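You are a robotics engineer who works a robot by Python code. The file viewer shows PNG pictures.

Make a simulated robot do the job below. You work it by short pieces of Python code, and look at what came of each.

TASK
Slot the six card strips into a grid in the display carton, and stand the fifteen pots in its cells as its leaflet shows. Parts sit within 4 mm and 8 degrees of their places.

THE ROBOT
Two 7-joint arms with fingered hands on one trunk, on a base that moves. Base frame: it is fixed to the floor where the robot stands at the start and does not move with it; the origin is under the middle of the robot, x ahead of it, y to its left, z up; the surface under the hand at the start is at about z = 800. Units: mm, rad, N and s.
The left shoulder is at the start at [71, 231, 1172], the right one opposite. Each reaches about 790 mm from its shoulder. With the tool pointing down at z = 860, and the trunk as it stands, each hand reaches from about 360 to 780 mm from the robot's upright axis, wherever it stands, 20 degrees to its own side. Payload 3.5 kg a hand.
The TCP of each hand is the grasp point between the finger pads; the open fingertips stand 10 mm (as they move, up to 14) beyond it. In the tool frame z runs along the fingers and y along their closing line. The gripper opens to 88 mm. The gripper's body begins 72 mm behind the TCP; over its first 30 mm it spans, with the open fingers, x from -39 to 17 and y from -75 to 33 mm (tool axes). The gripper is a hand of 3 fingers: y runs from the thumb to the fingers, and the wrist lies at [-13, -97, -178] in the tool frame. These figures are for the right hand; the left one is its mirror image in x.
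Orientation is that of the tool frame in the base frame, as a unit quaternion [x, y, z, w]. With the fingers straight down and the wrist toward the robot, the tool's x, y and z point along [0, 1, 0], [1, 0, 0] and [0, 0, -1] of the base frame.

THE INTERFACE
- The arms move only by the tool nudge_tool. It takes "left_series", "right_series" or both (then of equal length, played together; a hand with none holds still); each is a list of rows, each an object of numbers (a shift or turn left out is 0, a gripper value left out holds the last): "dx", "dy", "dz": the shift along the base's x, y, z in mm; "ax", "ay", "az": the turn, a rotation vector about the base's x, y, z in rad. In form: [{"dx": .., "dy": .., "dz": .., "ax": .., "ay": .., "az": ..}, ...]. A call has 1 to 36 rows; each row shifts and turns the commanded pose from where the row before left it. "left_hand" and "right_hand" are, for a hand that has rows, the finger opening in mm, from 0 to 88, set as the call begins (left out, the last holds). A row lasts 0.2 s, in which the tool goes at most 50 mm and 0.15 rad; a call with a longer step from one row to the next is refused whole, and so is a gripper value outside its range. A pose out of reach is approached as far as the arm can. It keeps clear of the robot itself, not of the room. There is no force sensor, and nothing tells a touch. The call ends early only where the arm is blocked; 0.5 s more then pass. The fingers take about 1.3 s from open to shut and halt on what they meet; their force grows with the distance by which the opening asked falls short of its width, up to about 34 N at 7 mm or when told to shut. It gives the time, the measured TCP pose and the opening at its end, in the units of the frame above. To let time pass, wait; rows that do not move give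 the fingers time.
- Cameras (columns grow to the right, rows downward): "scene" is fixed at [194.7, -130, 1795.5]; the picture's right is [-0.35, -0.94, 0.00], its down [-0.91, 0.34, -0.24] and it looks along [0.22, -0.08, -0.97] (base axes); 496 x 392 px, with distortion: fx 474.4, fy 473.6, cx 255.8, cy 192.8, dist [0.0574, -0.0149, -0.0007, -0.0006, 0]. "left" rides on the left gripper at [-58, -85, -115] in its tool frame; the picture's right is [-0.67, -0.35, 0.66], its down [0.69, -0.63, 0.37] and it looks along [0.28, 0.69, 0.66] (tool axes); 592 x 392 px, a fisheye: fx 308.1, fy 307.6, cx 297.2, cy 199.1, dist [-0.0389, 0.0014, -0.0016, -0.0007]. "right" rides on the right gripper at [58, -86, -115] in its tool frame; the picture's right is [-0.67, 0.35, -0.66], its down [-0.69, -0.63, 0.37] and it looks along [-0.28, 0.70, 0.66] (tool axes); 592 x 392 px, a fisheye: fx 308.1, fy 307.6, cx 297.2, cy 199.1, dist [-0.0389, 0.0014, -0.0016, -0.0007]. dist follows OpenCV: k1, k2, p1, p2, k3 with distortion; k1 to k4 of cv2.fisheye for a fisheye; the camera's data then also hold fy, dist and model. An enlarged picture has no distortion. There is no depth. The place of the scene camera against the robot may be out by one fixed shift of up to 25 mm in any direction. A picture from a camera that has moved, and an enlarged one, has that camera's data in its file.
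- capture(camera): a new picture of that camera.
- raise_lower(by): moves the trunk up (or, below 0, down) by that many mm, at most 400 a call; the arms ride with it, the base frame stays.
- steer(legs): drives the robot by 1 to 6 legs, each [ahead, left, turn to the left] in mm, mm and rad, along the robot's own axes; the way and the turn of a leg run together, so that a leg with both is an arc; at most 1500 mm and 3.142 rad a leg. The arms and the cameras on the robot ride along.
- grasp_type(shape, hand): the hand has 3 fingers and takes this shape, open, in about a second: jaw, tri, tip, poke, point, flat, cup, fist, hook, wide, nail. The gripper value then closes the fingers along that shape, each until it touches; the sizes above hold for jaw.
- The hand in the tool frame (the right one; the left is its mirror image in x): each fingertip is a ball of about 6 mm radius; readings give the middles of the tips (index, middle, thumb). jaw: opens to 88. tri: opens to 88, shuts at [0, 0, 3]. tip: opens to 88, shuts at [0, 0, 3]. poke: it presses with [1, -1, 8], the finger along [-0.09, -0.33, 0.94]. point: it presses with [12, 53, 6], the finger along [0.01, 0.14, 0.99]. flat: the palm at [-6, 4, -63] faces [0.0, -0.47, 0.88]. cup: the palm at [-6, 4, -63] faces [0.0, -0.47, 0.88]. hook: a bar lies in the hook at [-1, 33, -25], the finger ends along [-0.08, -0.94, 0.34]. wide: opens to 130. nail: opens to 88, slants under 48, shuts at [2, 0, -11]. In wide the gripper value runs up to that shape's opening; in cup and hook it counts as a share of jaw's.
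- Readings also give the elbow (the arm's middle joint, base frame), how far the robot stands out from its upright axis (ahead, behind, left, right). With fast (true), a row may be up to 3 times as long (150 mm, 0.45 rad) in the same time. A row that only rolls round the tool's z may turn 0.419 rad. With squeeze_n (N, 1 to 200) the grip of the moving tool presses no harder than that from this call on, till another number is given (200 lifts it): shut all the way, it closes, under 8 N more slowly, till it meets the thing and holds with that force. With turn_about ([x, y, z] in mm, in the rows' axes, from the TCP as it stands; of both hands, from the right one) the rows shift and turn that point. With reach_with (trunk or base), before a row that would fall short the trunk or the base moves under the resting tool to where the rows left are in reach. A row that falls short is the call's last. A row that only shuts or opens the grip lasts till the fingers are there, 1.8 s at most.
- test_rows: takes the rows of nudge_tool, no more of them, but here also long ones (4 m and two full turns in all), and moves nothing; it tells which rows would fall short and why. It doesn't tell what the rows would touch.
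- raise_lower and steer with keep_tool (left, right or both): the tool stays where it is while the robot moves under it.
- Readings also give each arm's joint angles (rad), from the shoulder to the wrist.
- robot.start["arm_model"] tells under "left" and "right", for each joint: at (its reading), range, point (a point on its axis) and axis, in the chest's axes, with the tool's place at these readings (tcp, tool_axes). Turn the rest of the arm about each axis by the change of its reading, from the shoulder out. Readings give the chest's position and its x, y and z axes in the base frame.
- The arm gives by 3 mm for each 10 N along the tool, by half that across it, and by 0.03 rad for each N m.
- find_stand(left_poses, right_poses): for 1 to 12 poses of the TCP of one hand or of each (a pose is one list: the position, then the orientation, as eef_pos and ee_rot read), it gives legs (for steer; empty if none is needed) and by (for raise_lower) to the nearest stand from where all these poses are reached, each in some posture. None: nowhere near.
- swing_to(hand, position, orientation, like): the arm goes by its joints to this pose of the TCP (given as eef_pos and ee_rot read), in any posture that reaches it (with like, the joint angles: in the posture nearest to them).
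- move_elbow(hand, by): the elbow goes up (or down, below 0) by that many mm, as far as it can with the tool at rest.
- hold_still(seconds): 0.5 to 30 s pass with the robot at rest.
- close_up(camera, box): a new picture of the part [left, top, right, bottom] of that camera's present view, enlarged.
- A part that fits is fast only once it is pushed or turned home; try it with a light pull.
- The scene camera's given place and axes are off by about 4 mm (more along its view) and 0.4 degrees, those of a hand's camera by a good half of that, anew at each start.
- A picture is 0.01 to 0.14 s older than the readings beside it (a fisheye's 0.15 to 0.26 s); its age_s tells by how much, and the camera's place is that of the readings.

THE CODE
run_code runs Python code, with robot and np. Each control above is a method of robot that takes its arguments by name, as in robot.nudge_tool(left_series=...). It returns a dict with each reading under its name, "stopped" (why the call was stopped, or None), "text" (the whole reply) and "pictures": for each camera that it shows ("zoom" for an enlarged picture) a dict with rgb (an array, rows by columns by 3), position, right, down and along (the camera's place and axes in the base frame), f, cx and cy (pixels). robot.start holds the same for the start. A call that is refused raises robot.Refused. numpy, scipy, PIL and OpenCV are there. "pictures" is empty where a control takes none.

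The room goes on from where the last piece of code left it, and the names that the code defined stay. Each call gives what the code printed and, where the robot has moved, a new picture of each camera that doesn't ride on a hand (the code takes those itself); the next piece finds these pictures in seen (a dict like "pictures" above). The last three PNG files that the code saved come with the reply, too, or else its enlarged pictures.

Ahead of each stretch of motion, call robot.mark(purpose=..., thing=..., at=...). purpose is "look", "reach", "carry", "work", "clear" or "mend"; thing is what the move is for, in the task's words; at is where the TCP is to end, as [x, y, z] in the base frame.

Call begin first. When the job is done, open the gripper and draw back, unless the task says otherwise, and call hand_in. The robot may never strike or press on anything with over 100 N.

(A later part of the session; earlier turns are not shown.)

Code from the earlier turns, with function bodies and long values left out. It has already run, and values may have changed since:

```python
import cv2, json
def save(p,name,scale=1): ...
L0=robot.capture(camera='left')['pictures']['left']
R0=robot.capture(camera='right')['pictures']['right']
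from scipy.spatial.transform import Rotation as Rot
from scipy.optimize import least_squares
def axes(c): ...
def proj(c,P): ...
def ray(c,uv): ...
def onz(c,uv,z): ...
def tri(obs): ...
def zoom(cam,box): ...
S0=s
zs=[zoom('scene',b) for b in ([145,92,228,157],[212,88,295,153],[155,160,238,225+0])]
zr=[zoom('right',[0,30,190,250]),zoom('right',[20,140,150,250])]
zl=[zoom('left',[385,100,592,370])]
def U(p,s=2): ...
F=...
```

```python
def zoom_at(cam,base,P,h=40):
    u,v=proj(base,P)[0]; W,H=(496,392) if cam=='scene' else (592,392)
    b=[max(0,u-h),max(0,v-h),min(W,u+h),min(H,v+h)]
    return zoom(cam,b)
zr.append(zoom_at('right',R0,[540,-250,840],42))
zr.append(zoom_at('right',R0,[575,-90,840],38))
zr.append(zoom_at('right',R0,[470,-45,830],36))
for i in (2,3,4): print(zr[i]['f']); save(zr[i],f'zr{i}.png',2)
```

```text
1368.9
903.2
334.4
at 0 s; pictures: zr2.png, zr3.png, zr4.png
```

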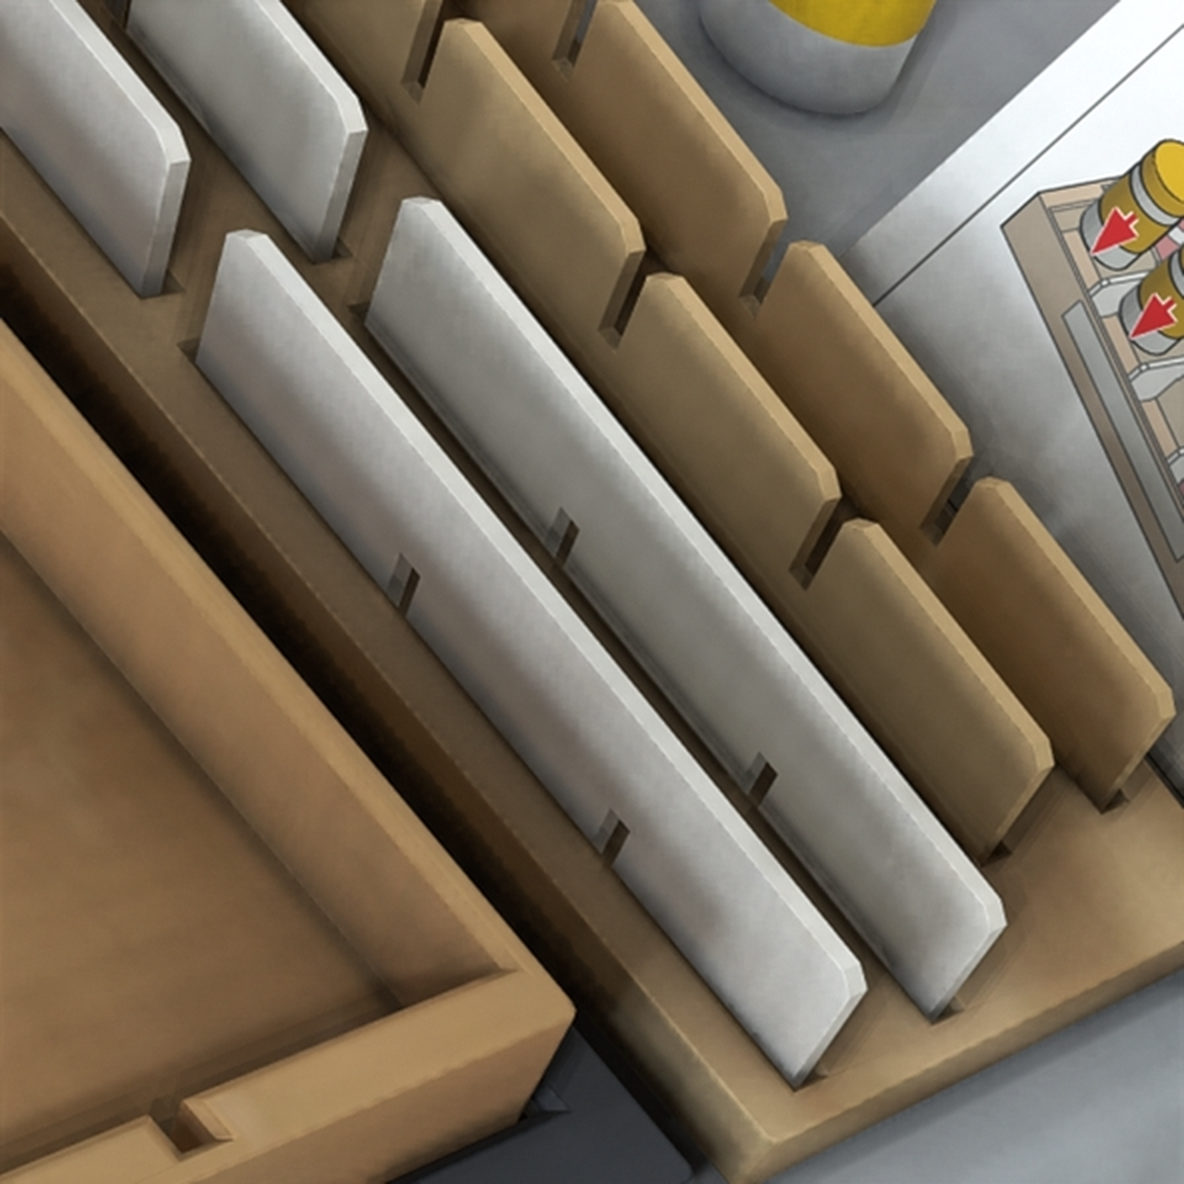

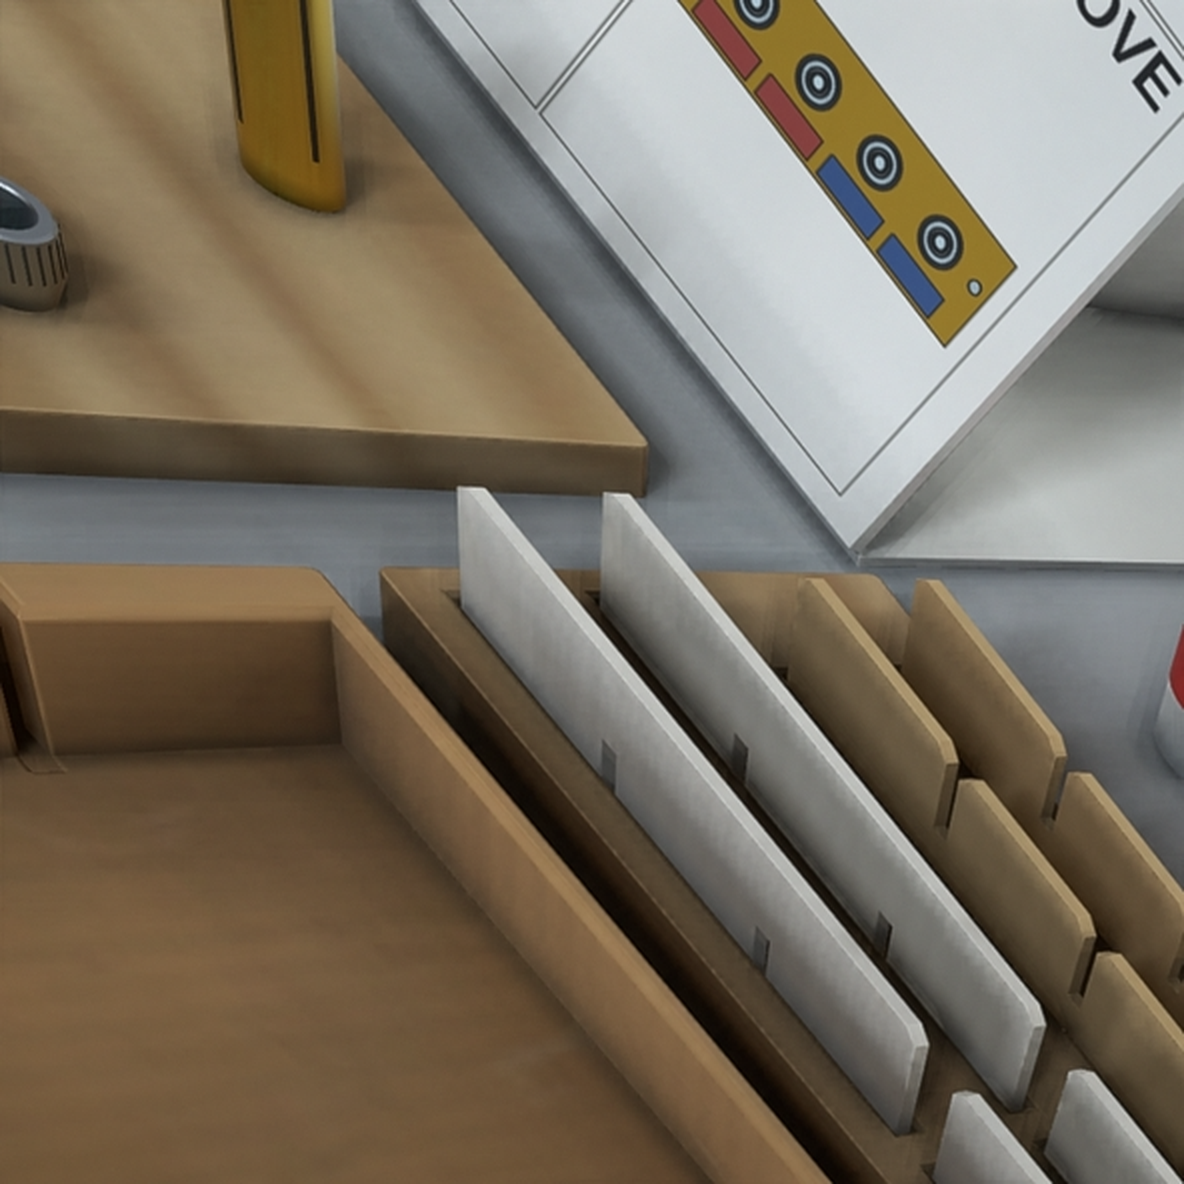

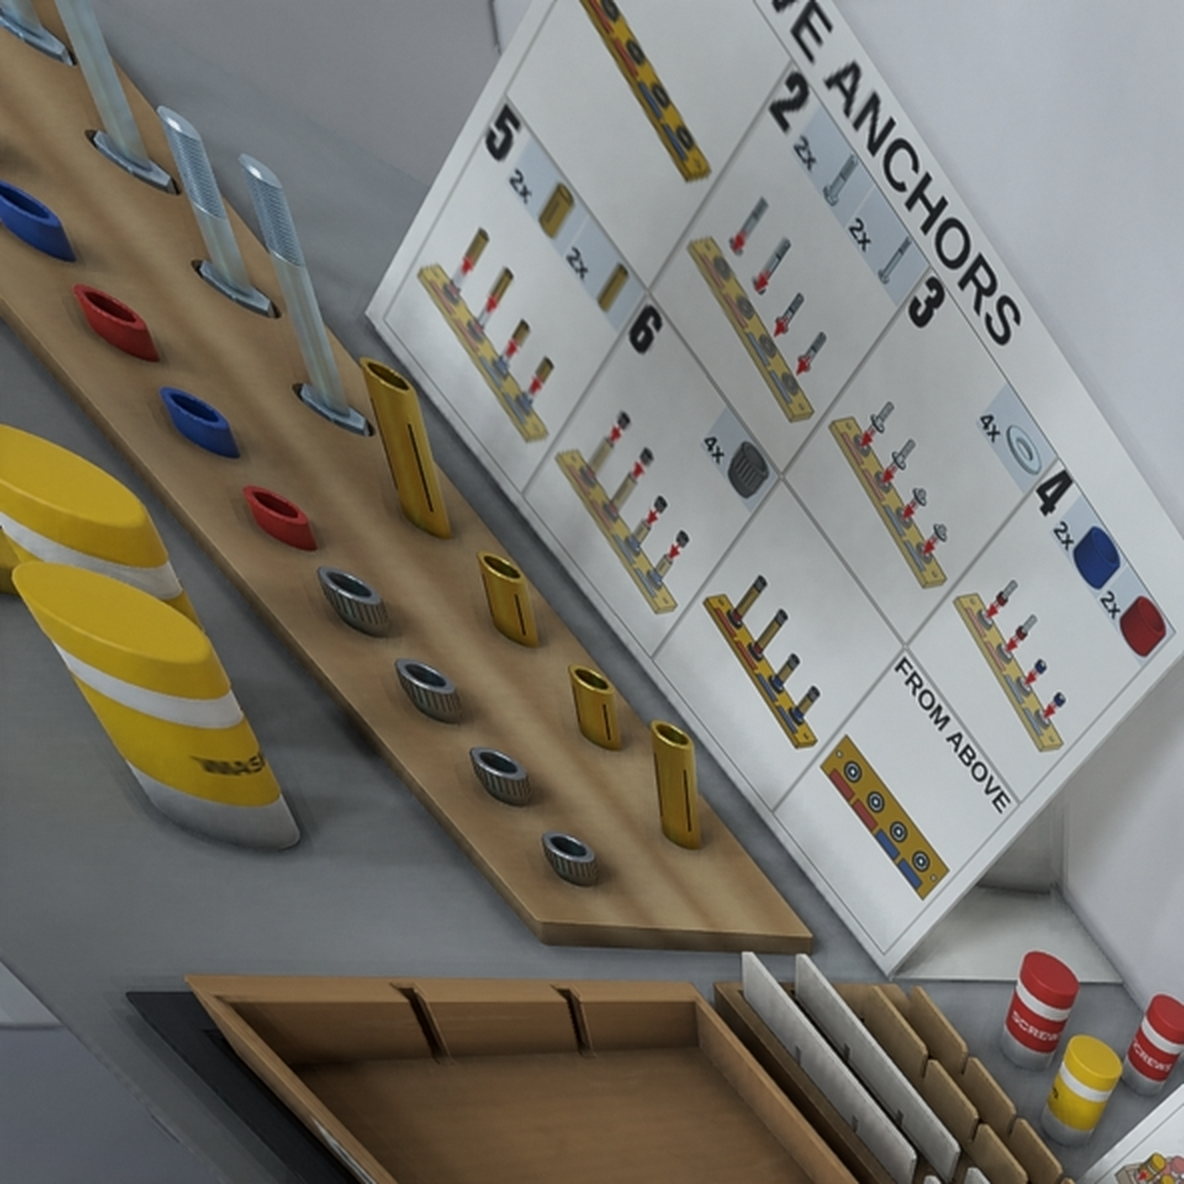

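```python
zl.append(zoom_at('left',L0,[540,-250,840],42))
zl.append(zoom_at('left',L0,[575,-90,840],48))
zl.append(zoom_at('left',L0,[460,-45,830],55))
for i in (1,2,3): print(zl[i]['f']); save(zl[i],f'zl{i}.png',2)
```

```text
934.4
1400.7
893.5
at 0 s; pictures: zl1.png, zl2.png, zl3.png
```

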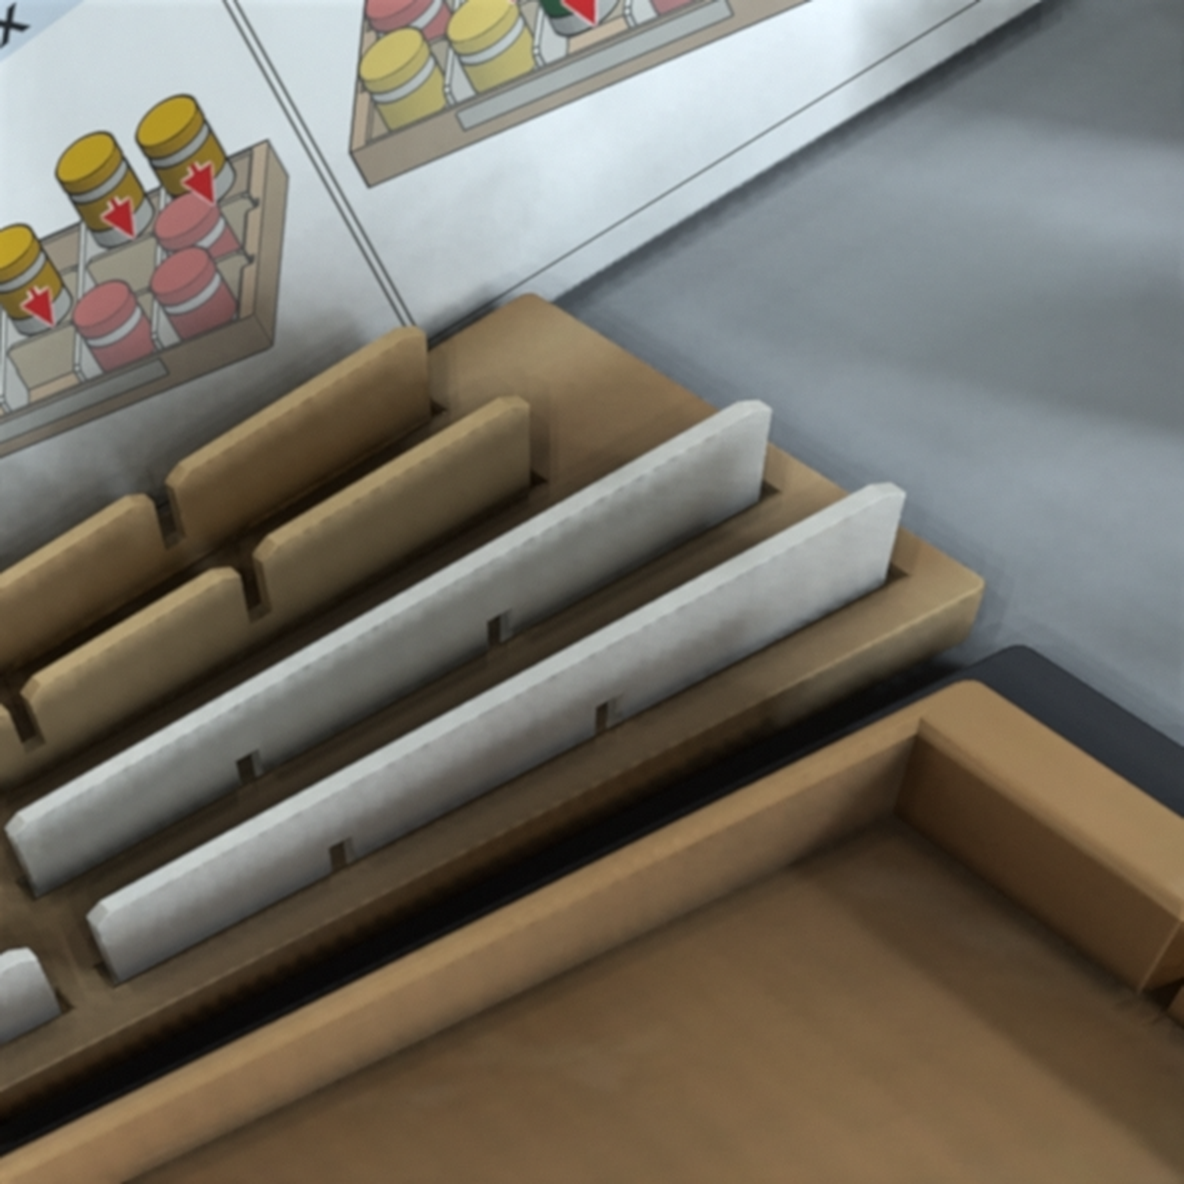

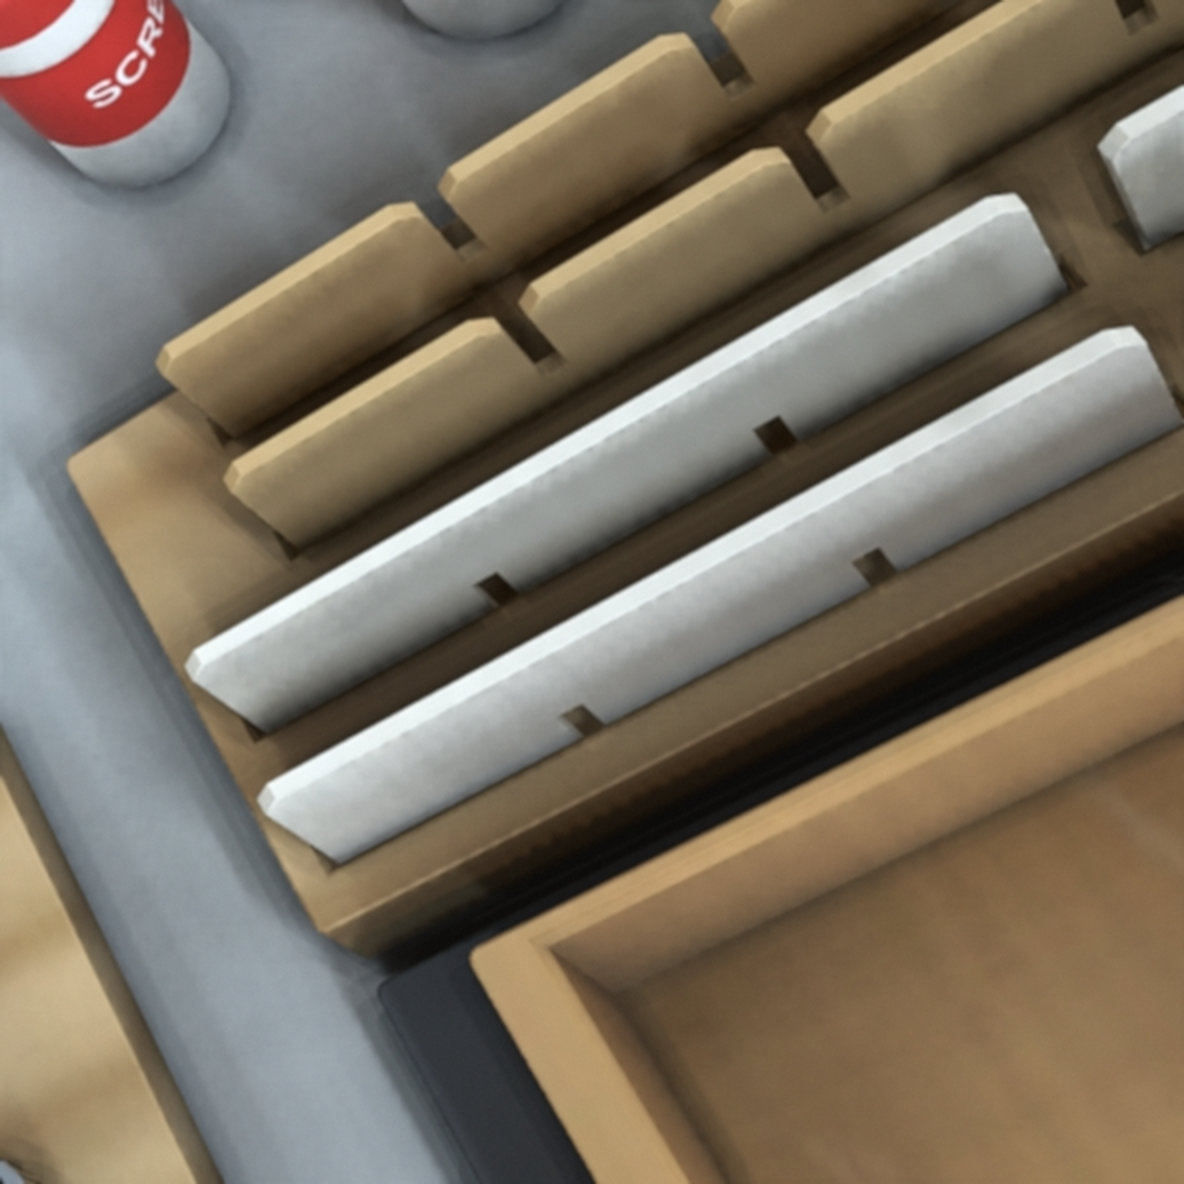

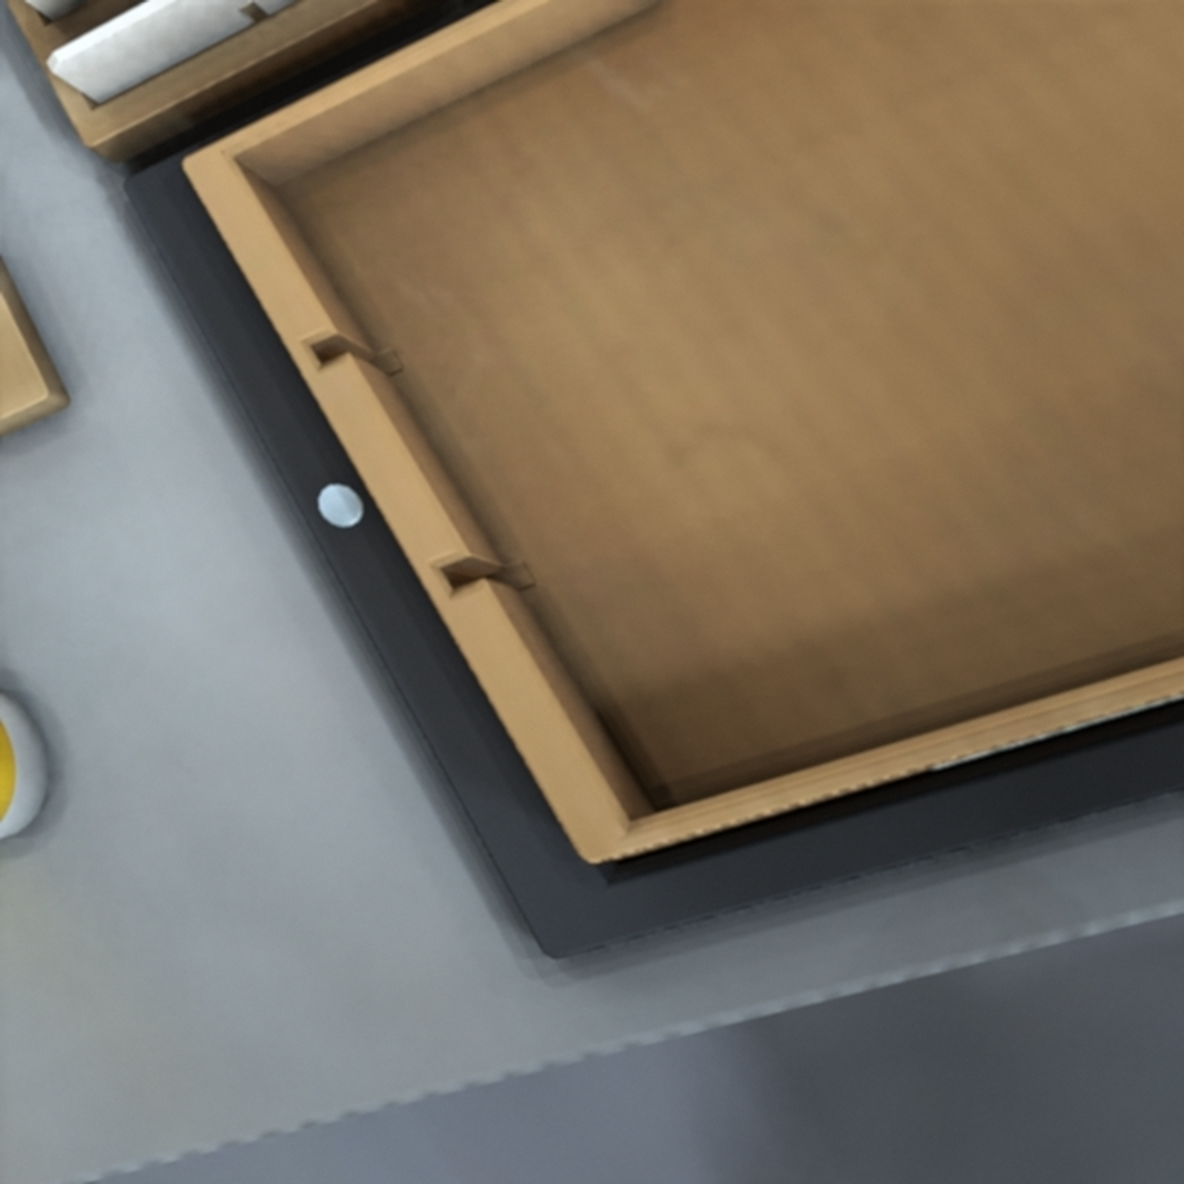

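```python
for z in zs: z['cam']='S'
for z in zr: z['cam']='R'
for z in zl: z['cam']='L'
S0['cam']='S';R0['cam']='R';L0['cam']='L'
F={'BR':[(zs[3],(599,99)),(zr[1],(1000,461)),(zl[1],(921,722))],
'BL':[(zr[3],(333,618)),(zl[2],(550,947))],
'FL':[(zs[5],(288,488)),(zl[3],(630,825))],
'FR':[(zs[4],(734,463)),(zr[1],(354,724)),(zl[0],(1020,367))],
'sL':[(zs[5],(144,176)),(zl[3],(340,505))],
'sR':[(zs[3],(769,479)),(zr[1],(776,685)),(zl[0],(909,263))]}
def add(n,views,pts):
    for i,k in enumerate(['1a','1b','2a','2b']): F[n+k]=[(v,p[i]) for v,p in zip(views,pts)]
add('W1R',[zs[1],zr[2],zl[1]],[[(361,634),(382,631),(604,596),(625,593)],[(401,552),(419,573),(612,809),(630,831)],[(329,847),(349,837),(597,707),(619,696)]])
add('W2R',[zs[1],zr[2],zl[1]],[[(340,508),(361,505),(582,471),(603,468)],[(561,508),(579,528),(759,751),(778,772)],[(236,760),(256,750),(488,620),(509,609)]])
add('W1L',[zs[0],zr[3],zl[2]],[[(393,705),(415,702),(637,667),(659,664)],[(603,739),(616,755),(756,925),(770,943)],[(559,716),(584,704),(852,560),(877,548)]])
add('W2L',[zs[0],zr[3],zl[2]],[[(374,579),(396,576),(618,541),(640,538)],[(735,733),(747,749),(877,911),(891,928)],[(474,584),(498,572),(753,428),(777,416)]])
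CAL={'S':np.zeros(6),'R':np.zeros(6),'L':np.zeros(6)}   # shift and turn in the camera's own axes
def cal(c,C=None):
    C=C or CAL; p=C[c['cam']]; A=axes(c)
    A2=Rot.from_rotvec(p[3:]).as_matrix()@A
    d=dict(c); d['position']=c['position']+p[:3]@A; d['right'],d['down'],d['along']=A2; return d
names=list(F)
P0=np.array([tri([(c,U(p)) for c,p in F[k]])[0] for k in names])
def res(x):
    C={'S':x[:6],'R':x[6:12],'L':x[12:18]}; P=x[18:].reshape(-1,3); r=[]
    for k,p in zip(names,P):
        for c,uv in F[k]: r+=list((proj(cal(c,C),p)[0]-U(uv))/0.7)
    r+=list(x[:3]/15)+list(x[3:6]/0.005)
    for o in (6,12): r+=list(x[o:o+3]/1.5)+list(x[o+3:o+6]/0.003)
    return np.array(r)
sol=least_squares(res,np.r_[np.zeros(18),P0.ravel()],x_scale='jac')
x=sol.x; CAL={'S':x[:6].copy(),'R':x[6:12].copy(),'L':x[12:18].copy()}
for k in CAL: print(k,CAL[k][:3],np.degrees(CAL[k][3:]))
print('rms',np.sqrt(np.mean(sol.fun**2)), np.abs(sol.fun).max())
PT=dict(zip(names,x[18:].reshape(-1,3)))
O=np.mean([PT[k] for k in('BR','BL','FL','FR')],0)
v=PT['BL']+PT['FL']-PT['BR']-PT['FR']; th=np.arctan2(-v[0],v[1]); print(O,np.degrees(th))
Rc=Rot.from_euler('z',th).as_matrix()
for k in names: print(k,PT[k],(PT[k]-[O[0],O[1],0])@Rc)
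```

```text
S [-15.19   4.61  11.5 ] [-0.08 -0.18 -0.07]
R [ 0.34  0.19 -0.4 ] [-0.21  0.    0.01]
L [0.05 0.02 0.38] [ 0.05 -0.1  -0.12]
rms 0.5023782646496523 1.4571385340325704
[ 445.18 -150.99  838.81] -11.14768852215724
BR [ 488.24 -271.27  837.91] [  65.5  -109.69  837.91]
BL [530.11 -56.35 837.63] [ 65.02 109.28 837.63]
FL [402.57 -30.92 841.82] [-65.02 109.57 841.82]
FR [ 359.82 -245.43  837.9 ] [ -65.5  -109.16  837.9 ]
sL [470.8  -22.28 811.51] [  0.25 131.24 811.51]
sR [ 419.66 -278.44  810.65] [  -0.4  -129.97  810.65]
W1R1a [ 532.65 -213.86  823.99] [ 97.97 -44.77 823.99]
W1R1b [ 532.02 -217.4   823.85] [ 98.03 -48.36 823.85]
W1R2a [ 524.12 -257.26  823.43] [ 97.99 -89.   823.43]
W1R2b [ 523.65 -260.92  822.77] [ 98.24 -92.68 822.77]
W2R1a [ 556.42 -218.63  823.62] [122.22 -44.85 823.62]
W2R1b [ 555.72 -222.27  823.65] [122.23 -48.56 823.65]
W2R2a [ 547.5  -261.83  824.18] [121.82 -88.96 824.18]
W2R2b [ 547.14 -265.6   823.55] [122.19 -92.73 823.55]
W1L1a [559.59 -78.33 824.38] [ 98.2   93.41 824.38]
W1L1b [558.67 -82.1  824.52] [ 98.03  89.54 824.52]
W1L2a [ 551.14 -121.38  824.18] [ 98.23  49.54 824.18]
W1L2b [ 550.76 -124.99  823.07] [ 98.56  45.93 823.07]
W2L1a [583.33 -82.85 824.26] [122.37  93.57 824.26]
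W2L1b [582.44 -86.62 824.24] [122.22  89.69 824.24]
W2L2a [ 574.62 -125.98  824.36] [122.16  49.56 824.36]
W2L2b [ 574.3  -129.64  823.28] [122.55  45.91 823.28]
at 0 s; pictures: none, as the robot has not moved
```

```python
O0=np.array([O[0],O[1],0.]); 
def W(p): return np.array(p,float)@Rc.T+O0      # carton frame (u back, v left, z) -> base
def Cf(P): return (np.array(P,float)-O0)@Rc
def rect(pics,fn,xr,yr,s=8,grid=5,lab=10):
    # fn(a,b)-> carton-frame points; a runs to the right from xr[0] to xr[1], b runs down from yr[0] to yr[1]
    nx=int(abs(xr[1]-xr[0])*s); ny=int(abs(yr[1]-yr[0])*s)
    a=xr[0]+(np.arange(nx)+.5)/s*np.sign(xr[1]-xr[0]); b=yr[0]+(np.arange(ny)+.5)/s*np.sign(yr[1]-yr[0])
    A,B=np.meshgrid(a,b); P=W(np.stack(np.broadcast_arrays(*fn(A,B)),-1).reshape(-1,3))
    out=np.zeros((ny,nx,3),np.uint8)
    for c in (pics if isinstance(pics,list) else [pics]):
        cc=cal(c); uv=proj(cc,P).reshape(ny,nx,2).astype(np.float32)
        im=cv2.remap(c['rgb'],uv[...,0],uv[...,1],cv2.INTER_CUBIC); h,w=c['rgb'].shape[:2]
        m=(uv[...,0]>1)&(uv[...,0]<w-2)&(uv[...,1]>1)&(uv[...,1]<h-2); out[m]=im[m]
    if grid:
        ov=out.copy()
        for g in np.arange(np.ceil(min(xr)/grid)*grid,max(xr),grid):
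            X=int(abs(g-xr[0])*s); cv2.line(ov,(X,0),(X,ny),(0,255,255),1)
        for g in np.arange(np.ceil(min(yr)/grid)*grid,max(yr),grid):
            Y=int(abs(g-yr[0])*s); cv2.line(ov,(0,Y),(nx,Y),(0,255,255),1)
        out=cv2.addWeighted(out,.75,ov,.25,0)
        for g in np.arange(np.ceil(min(xr)/lab)*lab,max(xr),lab): cv2.putText(out,'%g'%g,(int(abs(g-xr[0])*s)-10,12),0,.4,(255,255,0),1)
        for g in np.arange(np.ceil(min(yr)/lab)*lab,max(yr),lab): cv2.putText(out,'%g'%g,(0,int(abs(g-yr[0])*s)+4),0,.4,(255,255,0),1)
    return out
def vst(l):
    w=max(i.shape[1] for i in l); return np.vstack([np.pad(i,((0,4),(0,w-i.shape[1]),(0,0))) for i in l])
def hst(l):
    h=max(i.shape[0] for i in l); return np.hstack([np.pad(i,((0,h-i.shape[0]),(0,4),(0,0))) for i in l])
f=lambda a,b:(98.1,a,b)
save(vst([rect(p,f,(5,-145),(855,805)) for p in (zs[1],zr[2],zl[1])]),'a.png')
f=lambda a,b:(146.2,a,b)
save(vst([rect(p,f,(5,-145),(855,805)) for p in (zs[1],zr[2],zl[1])]),'b.png')
f=lambda a,b:(b,a,837.8)
save(hst([rect(p,f,(130,100),(75,-75),7) for p in ([zs[2],zs[5]],zl[3])]+[rect(p,f,(-100,-130),(75,-75),7) for p in ([zs[3],zs[4]],zr[1])]),'c.png')
```

```text
at 0 s; pictures: a.png, b.png, c.png
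```

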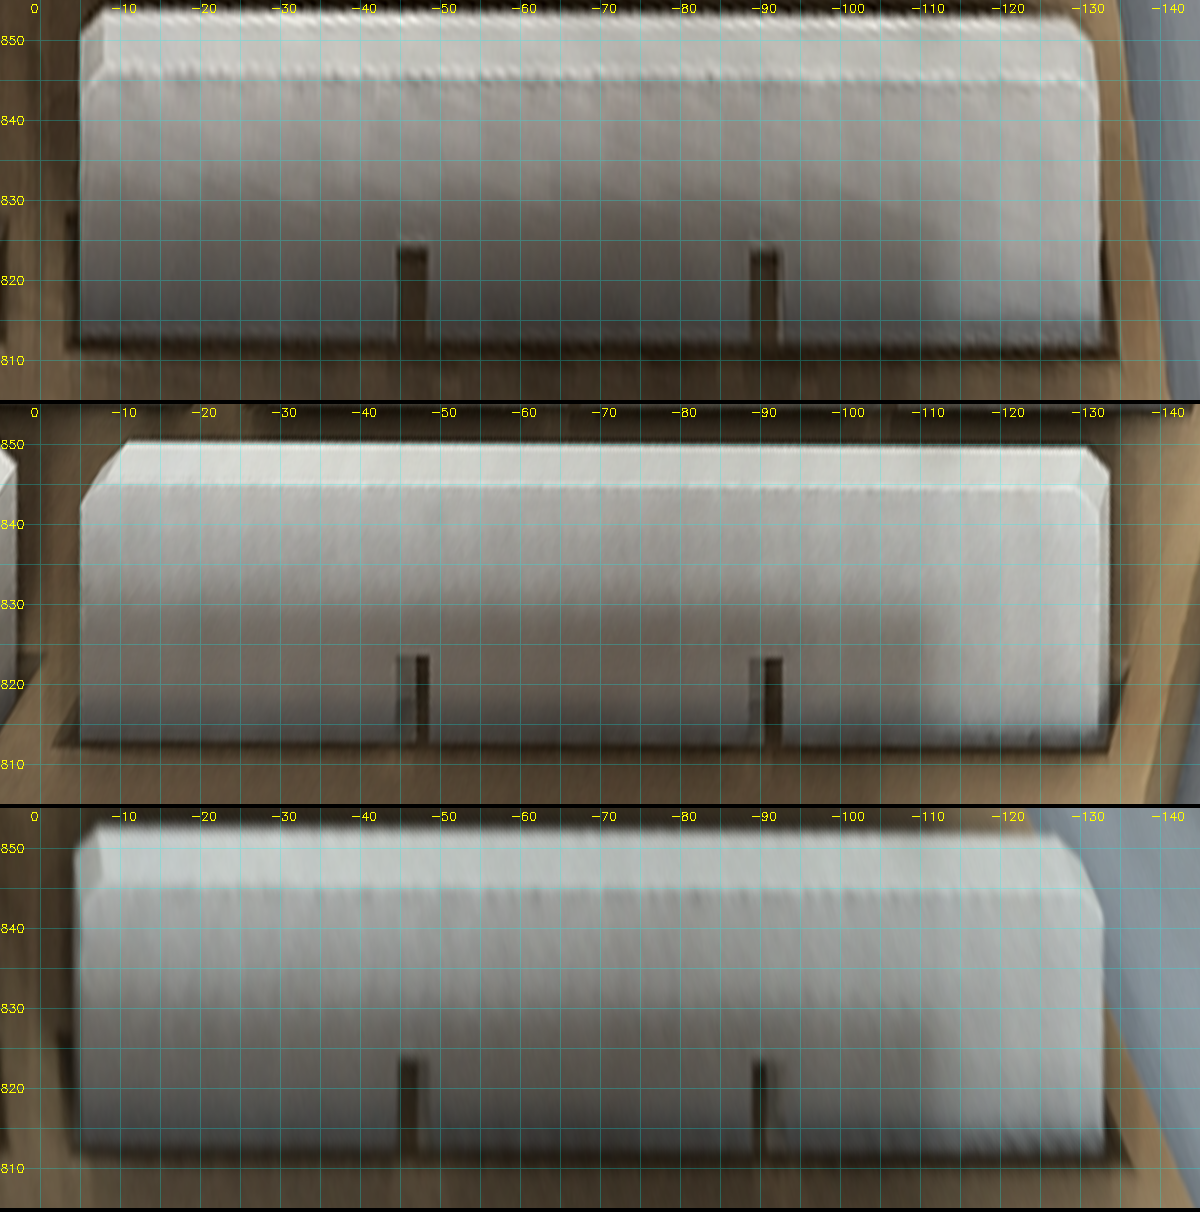

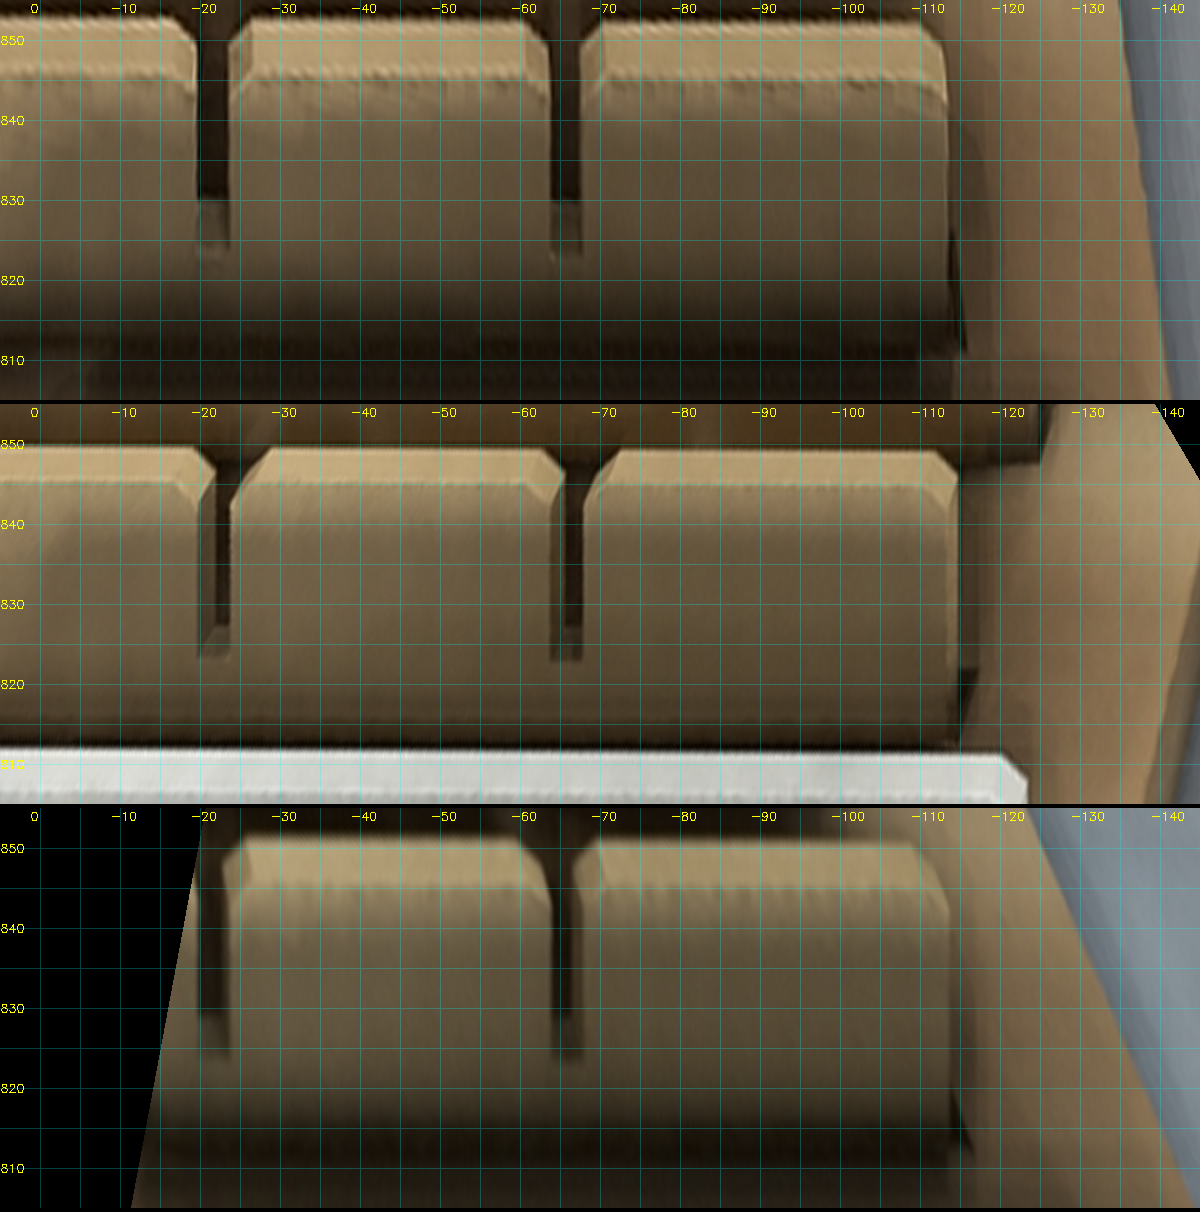

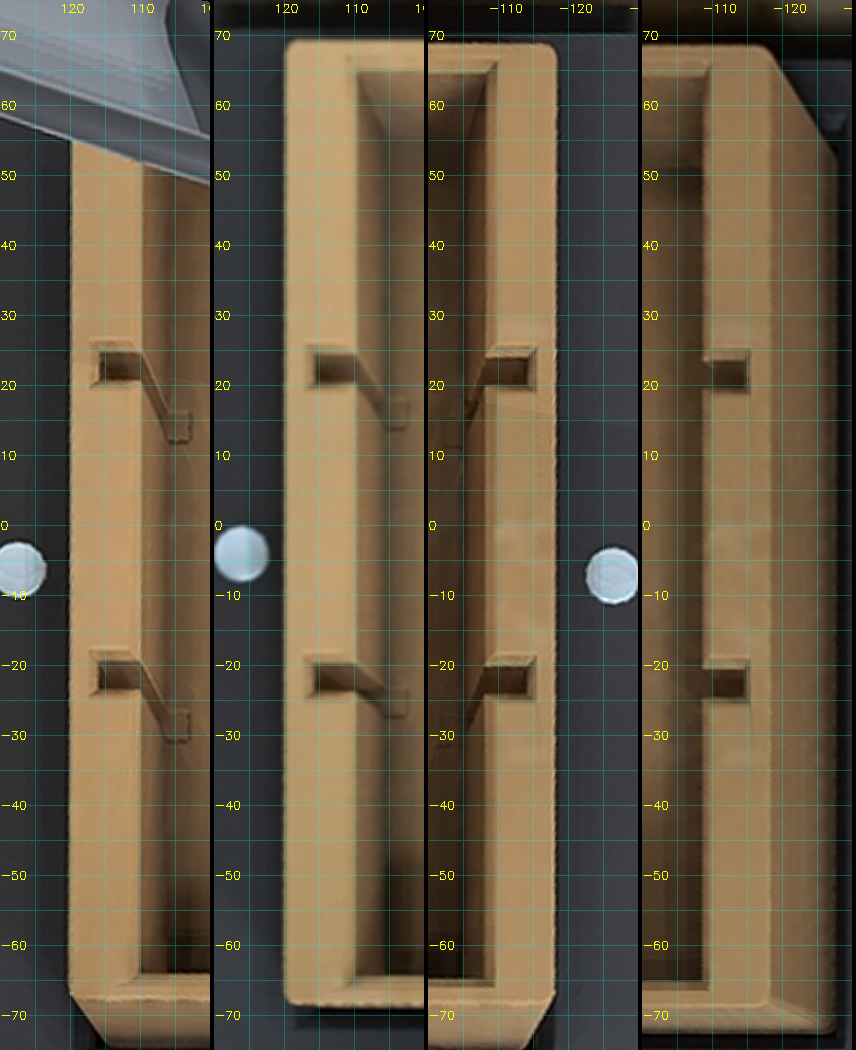

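```python
def Z(cam,box):
    z=zoom(cam,box); z['cam']={'scene':'S','left':'L','right':'R'}[cam]; return z
zp=[Z('scene',[300,88,410,170]),Z('scene',[300,130,450,210]),Z('scene',[140,25,225,110]),Z('scene',[70,185,153,250])]
for i in (0,1,2): save(zp[i],f'z{i}.png',2)
```

```text
at 0 s; pictures: z0.png, z1.png, z2.png
```

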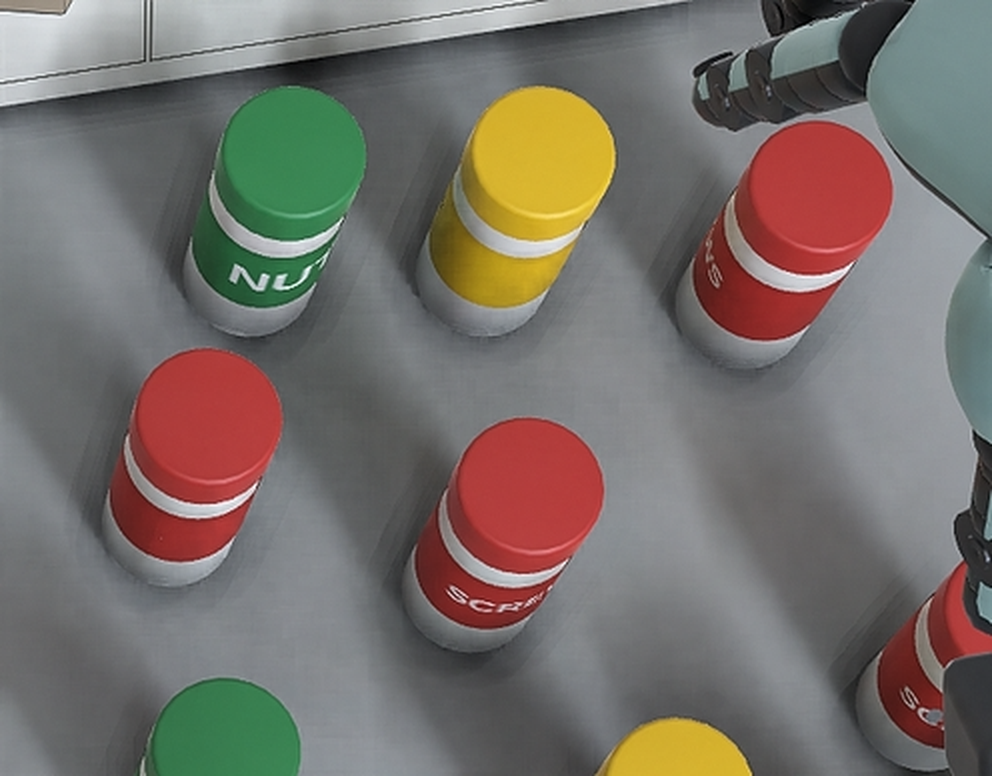

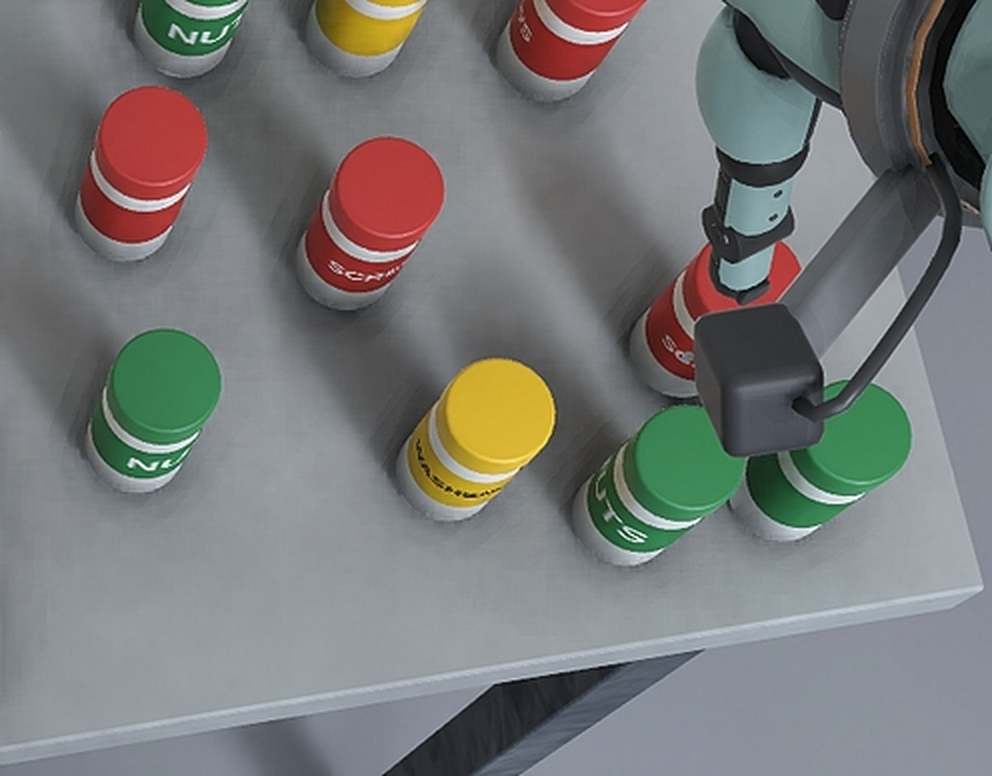

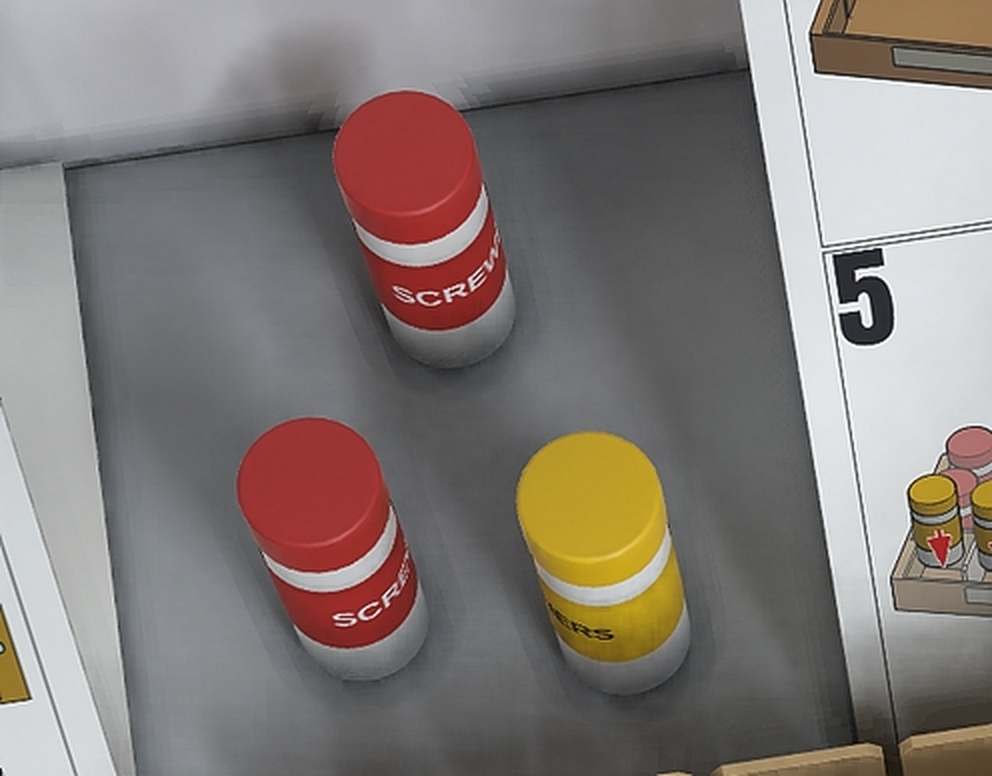

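```python
print(tri([(cal(zp[1]),U((165,381))),(cal(zr[1]),U((995,846)))]))
zrp=[Z('right',[95,190,290,392]),Z('right',[130,15,215,95]),Z('right',[130,290,250,392]),Z('right',[140,190,280,320])]
zlp=[Z('left',[360,95,455,190]),Z('left',[320,320,415,380])]
H=tri([(cal(zp[1]),U((165,381))),(cal(zr[1]),U((995,846)))])[0][2]
f=lambda a,b:(b,a,H)
save(hst([rect([zp[1],zp[0]],f,(-150,-450),(180,-110),2.4,10,50),rect([zrp[0],zrp[2],zrp[3],zr[1]],f,(-150,-450),(180,-110),2.4,10,50)]),'a.png')
save(hst([rect([zp[2]],f,(150,-10),(370,190),3,10,50),rect([zrp[1]],f,(150,-10),(370,190),3,10,50),rect([zlp[0]],f,(150,-10),(370,190),3,10,50)]),'b.png')
save(hst([rect([zp[3]],f,(320,160),(80,-80),3,10,50),rect([zr[4]],f,(320,160),(80,-80),3,10,50),rect([zlp[1]],f,(320,160),(80,-80),3,10,50)]),'c.png')
```

```text
(array([ 402.48, -343.19,  868.46]), [0.7, 0.7])
at 0 s; pictures: a.png, b.png, c.png
```

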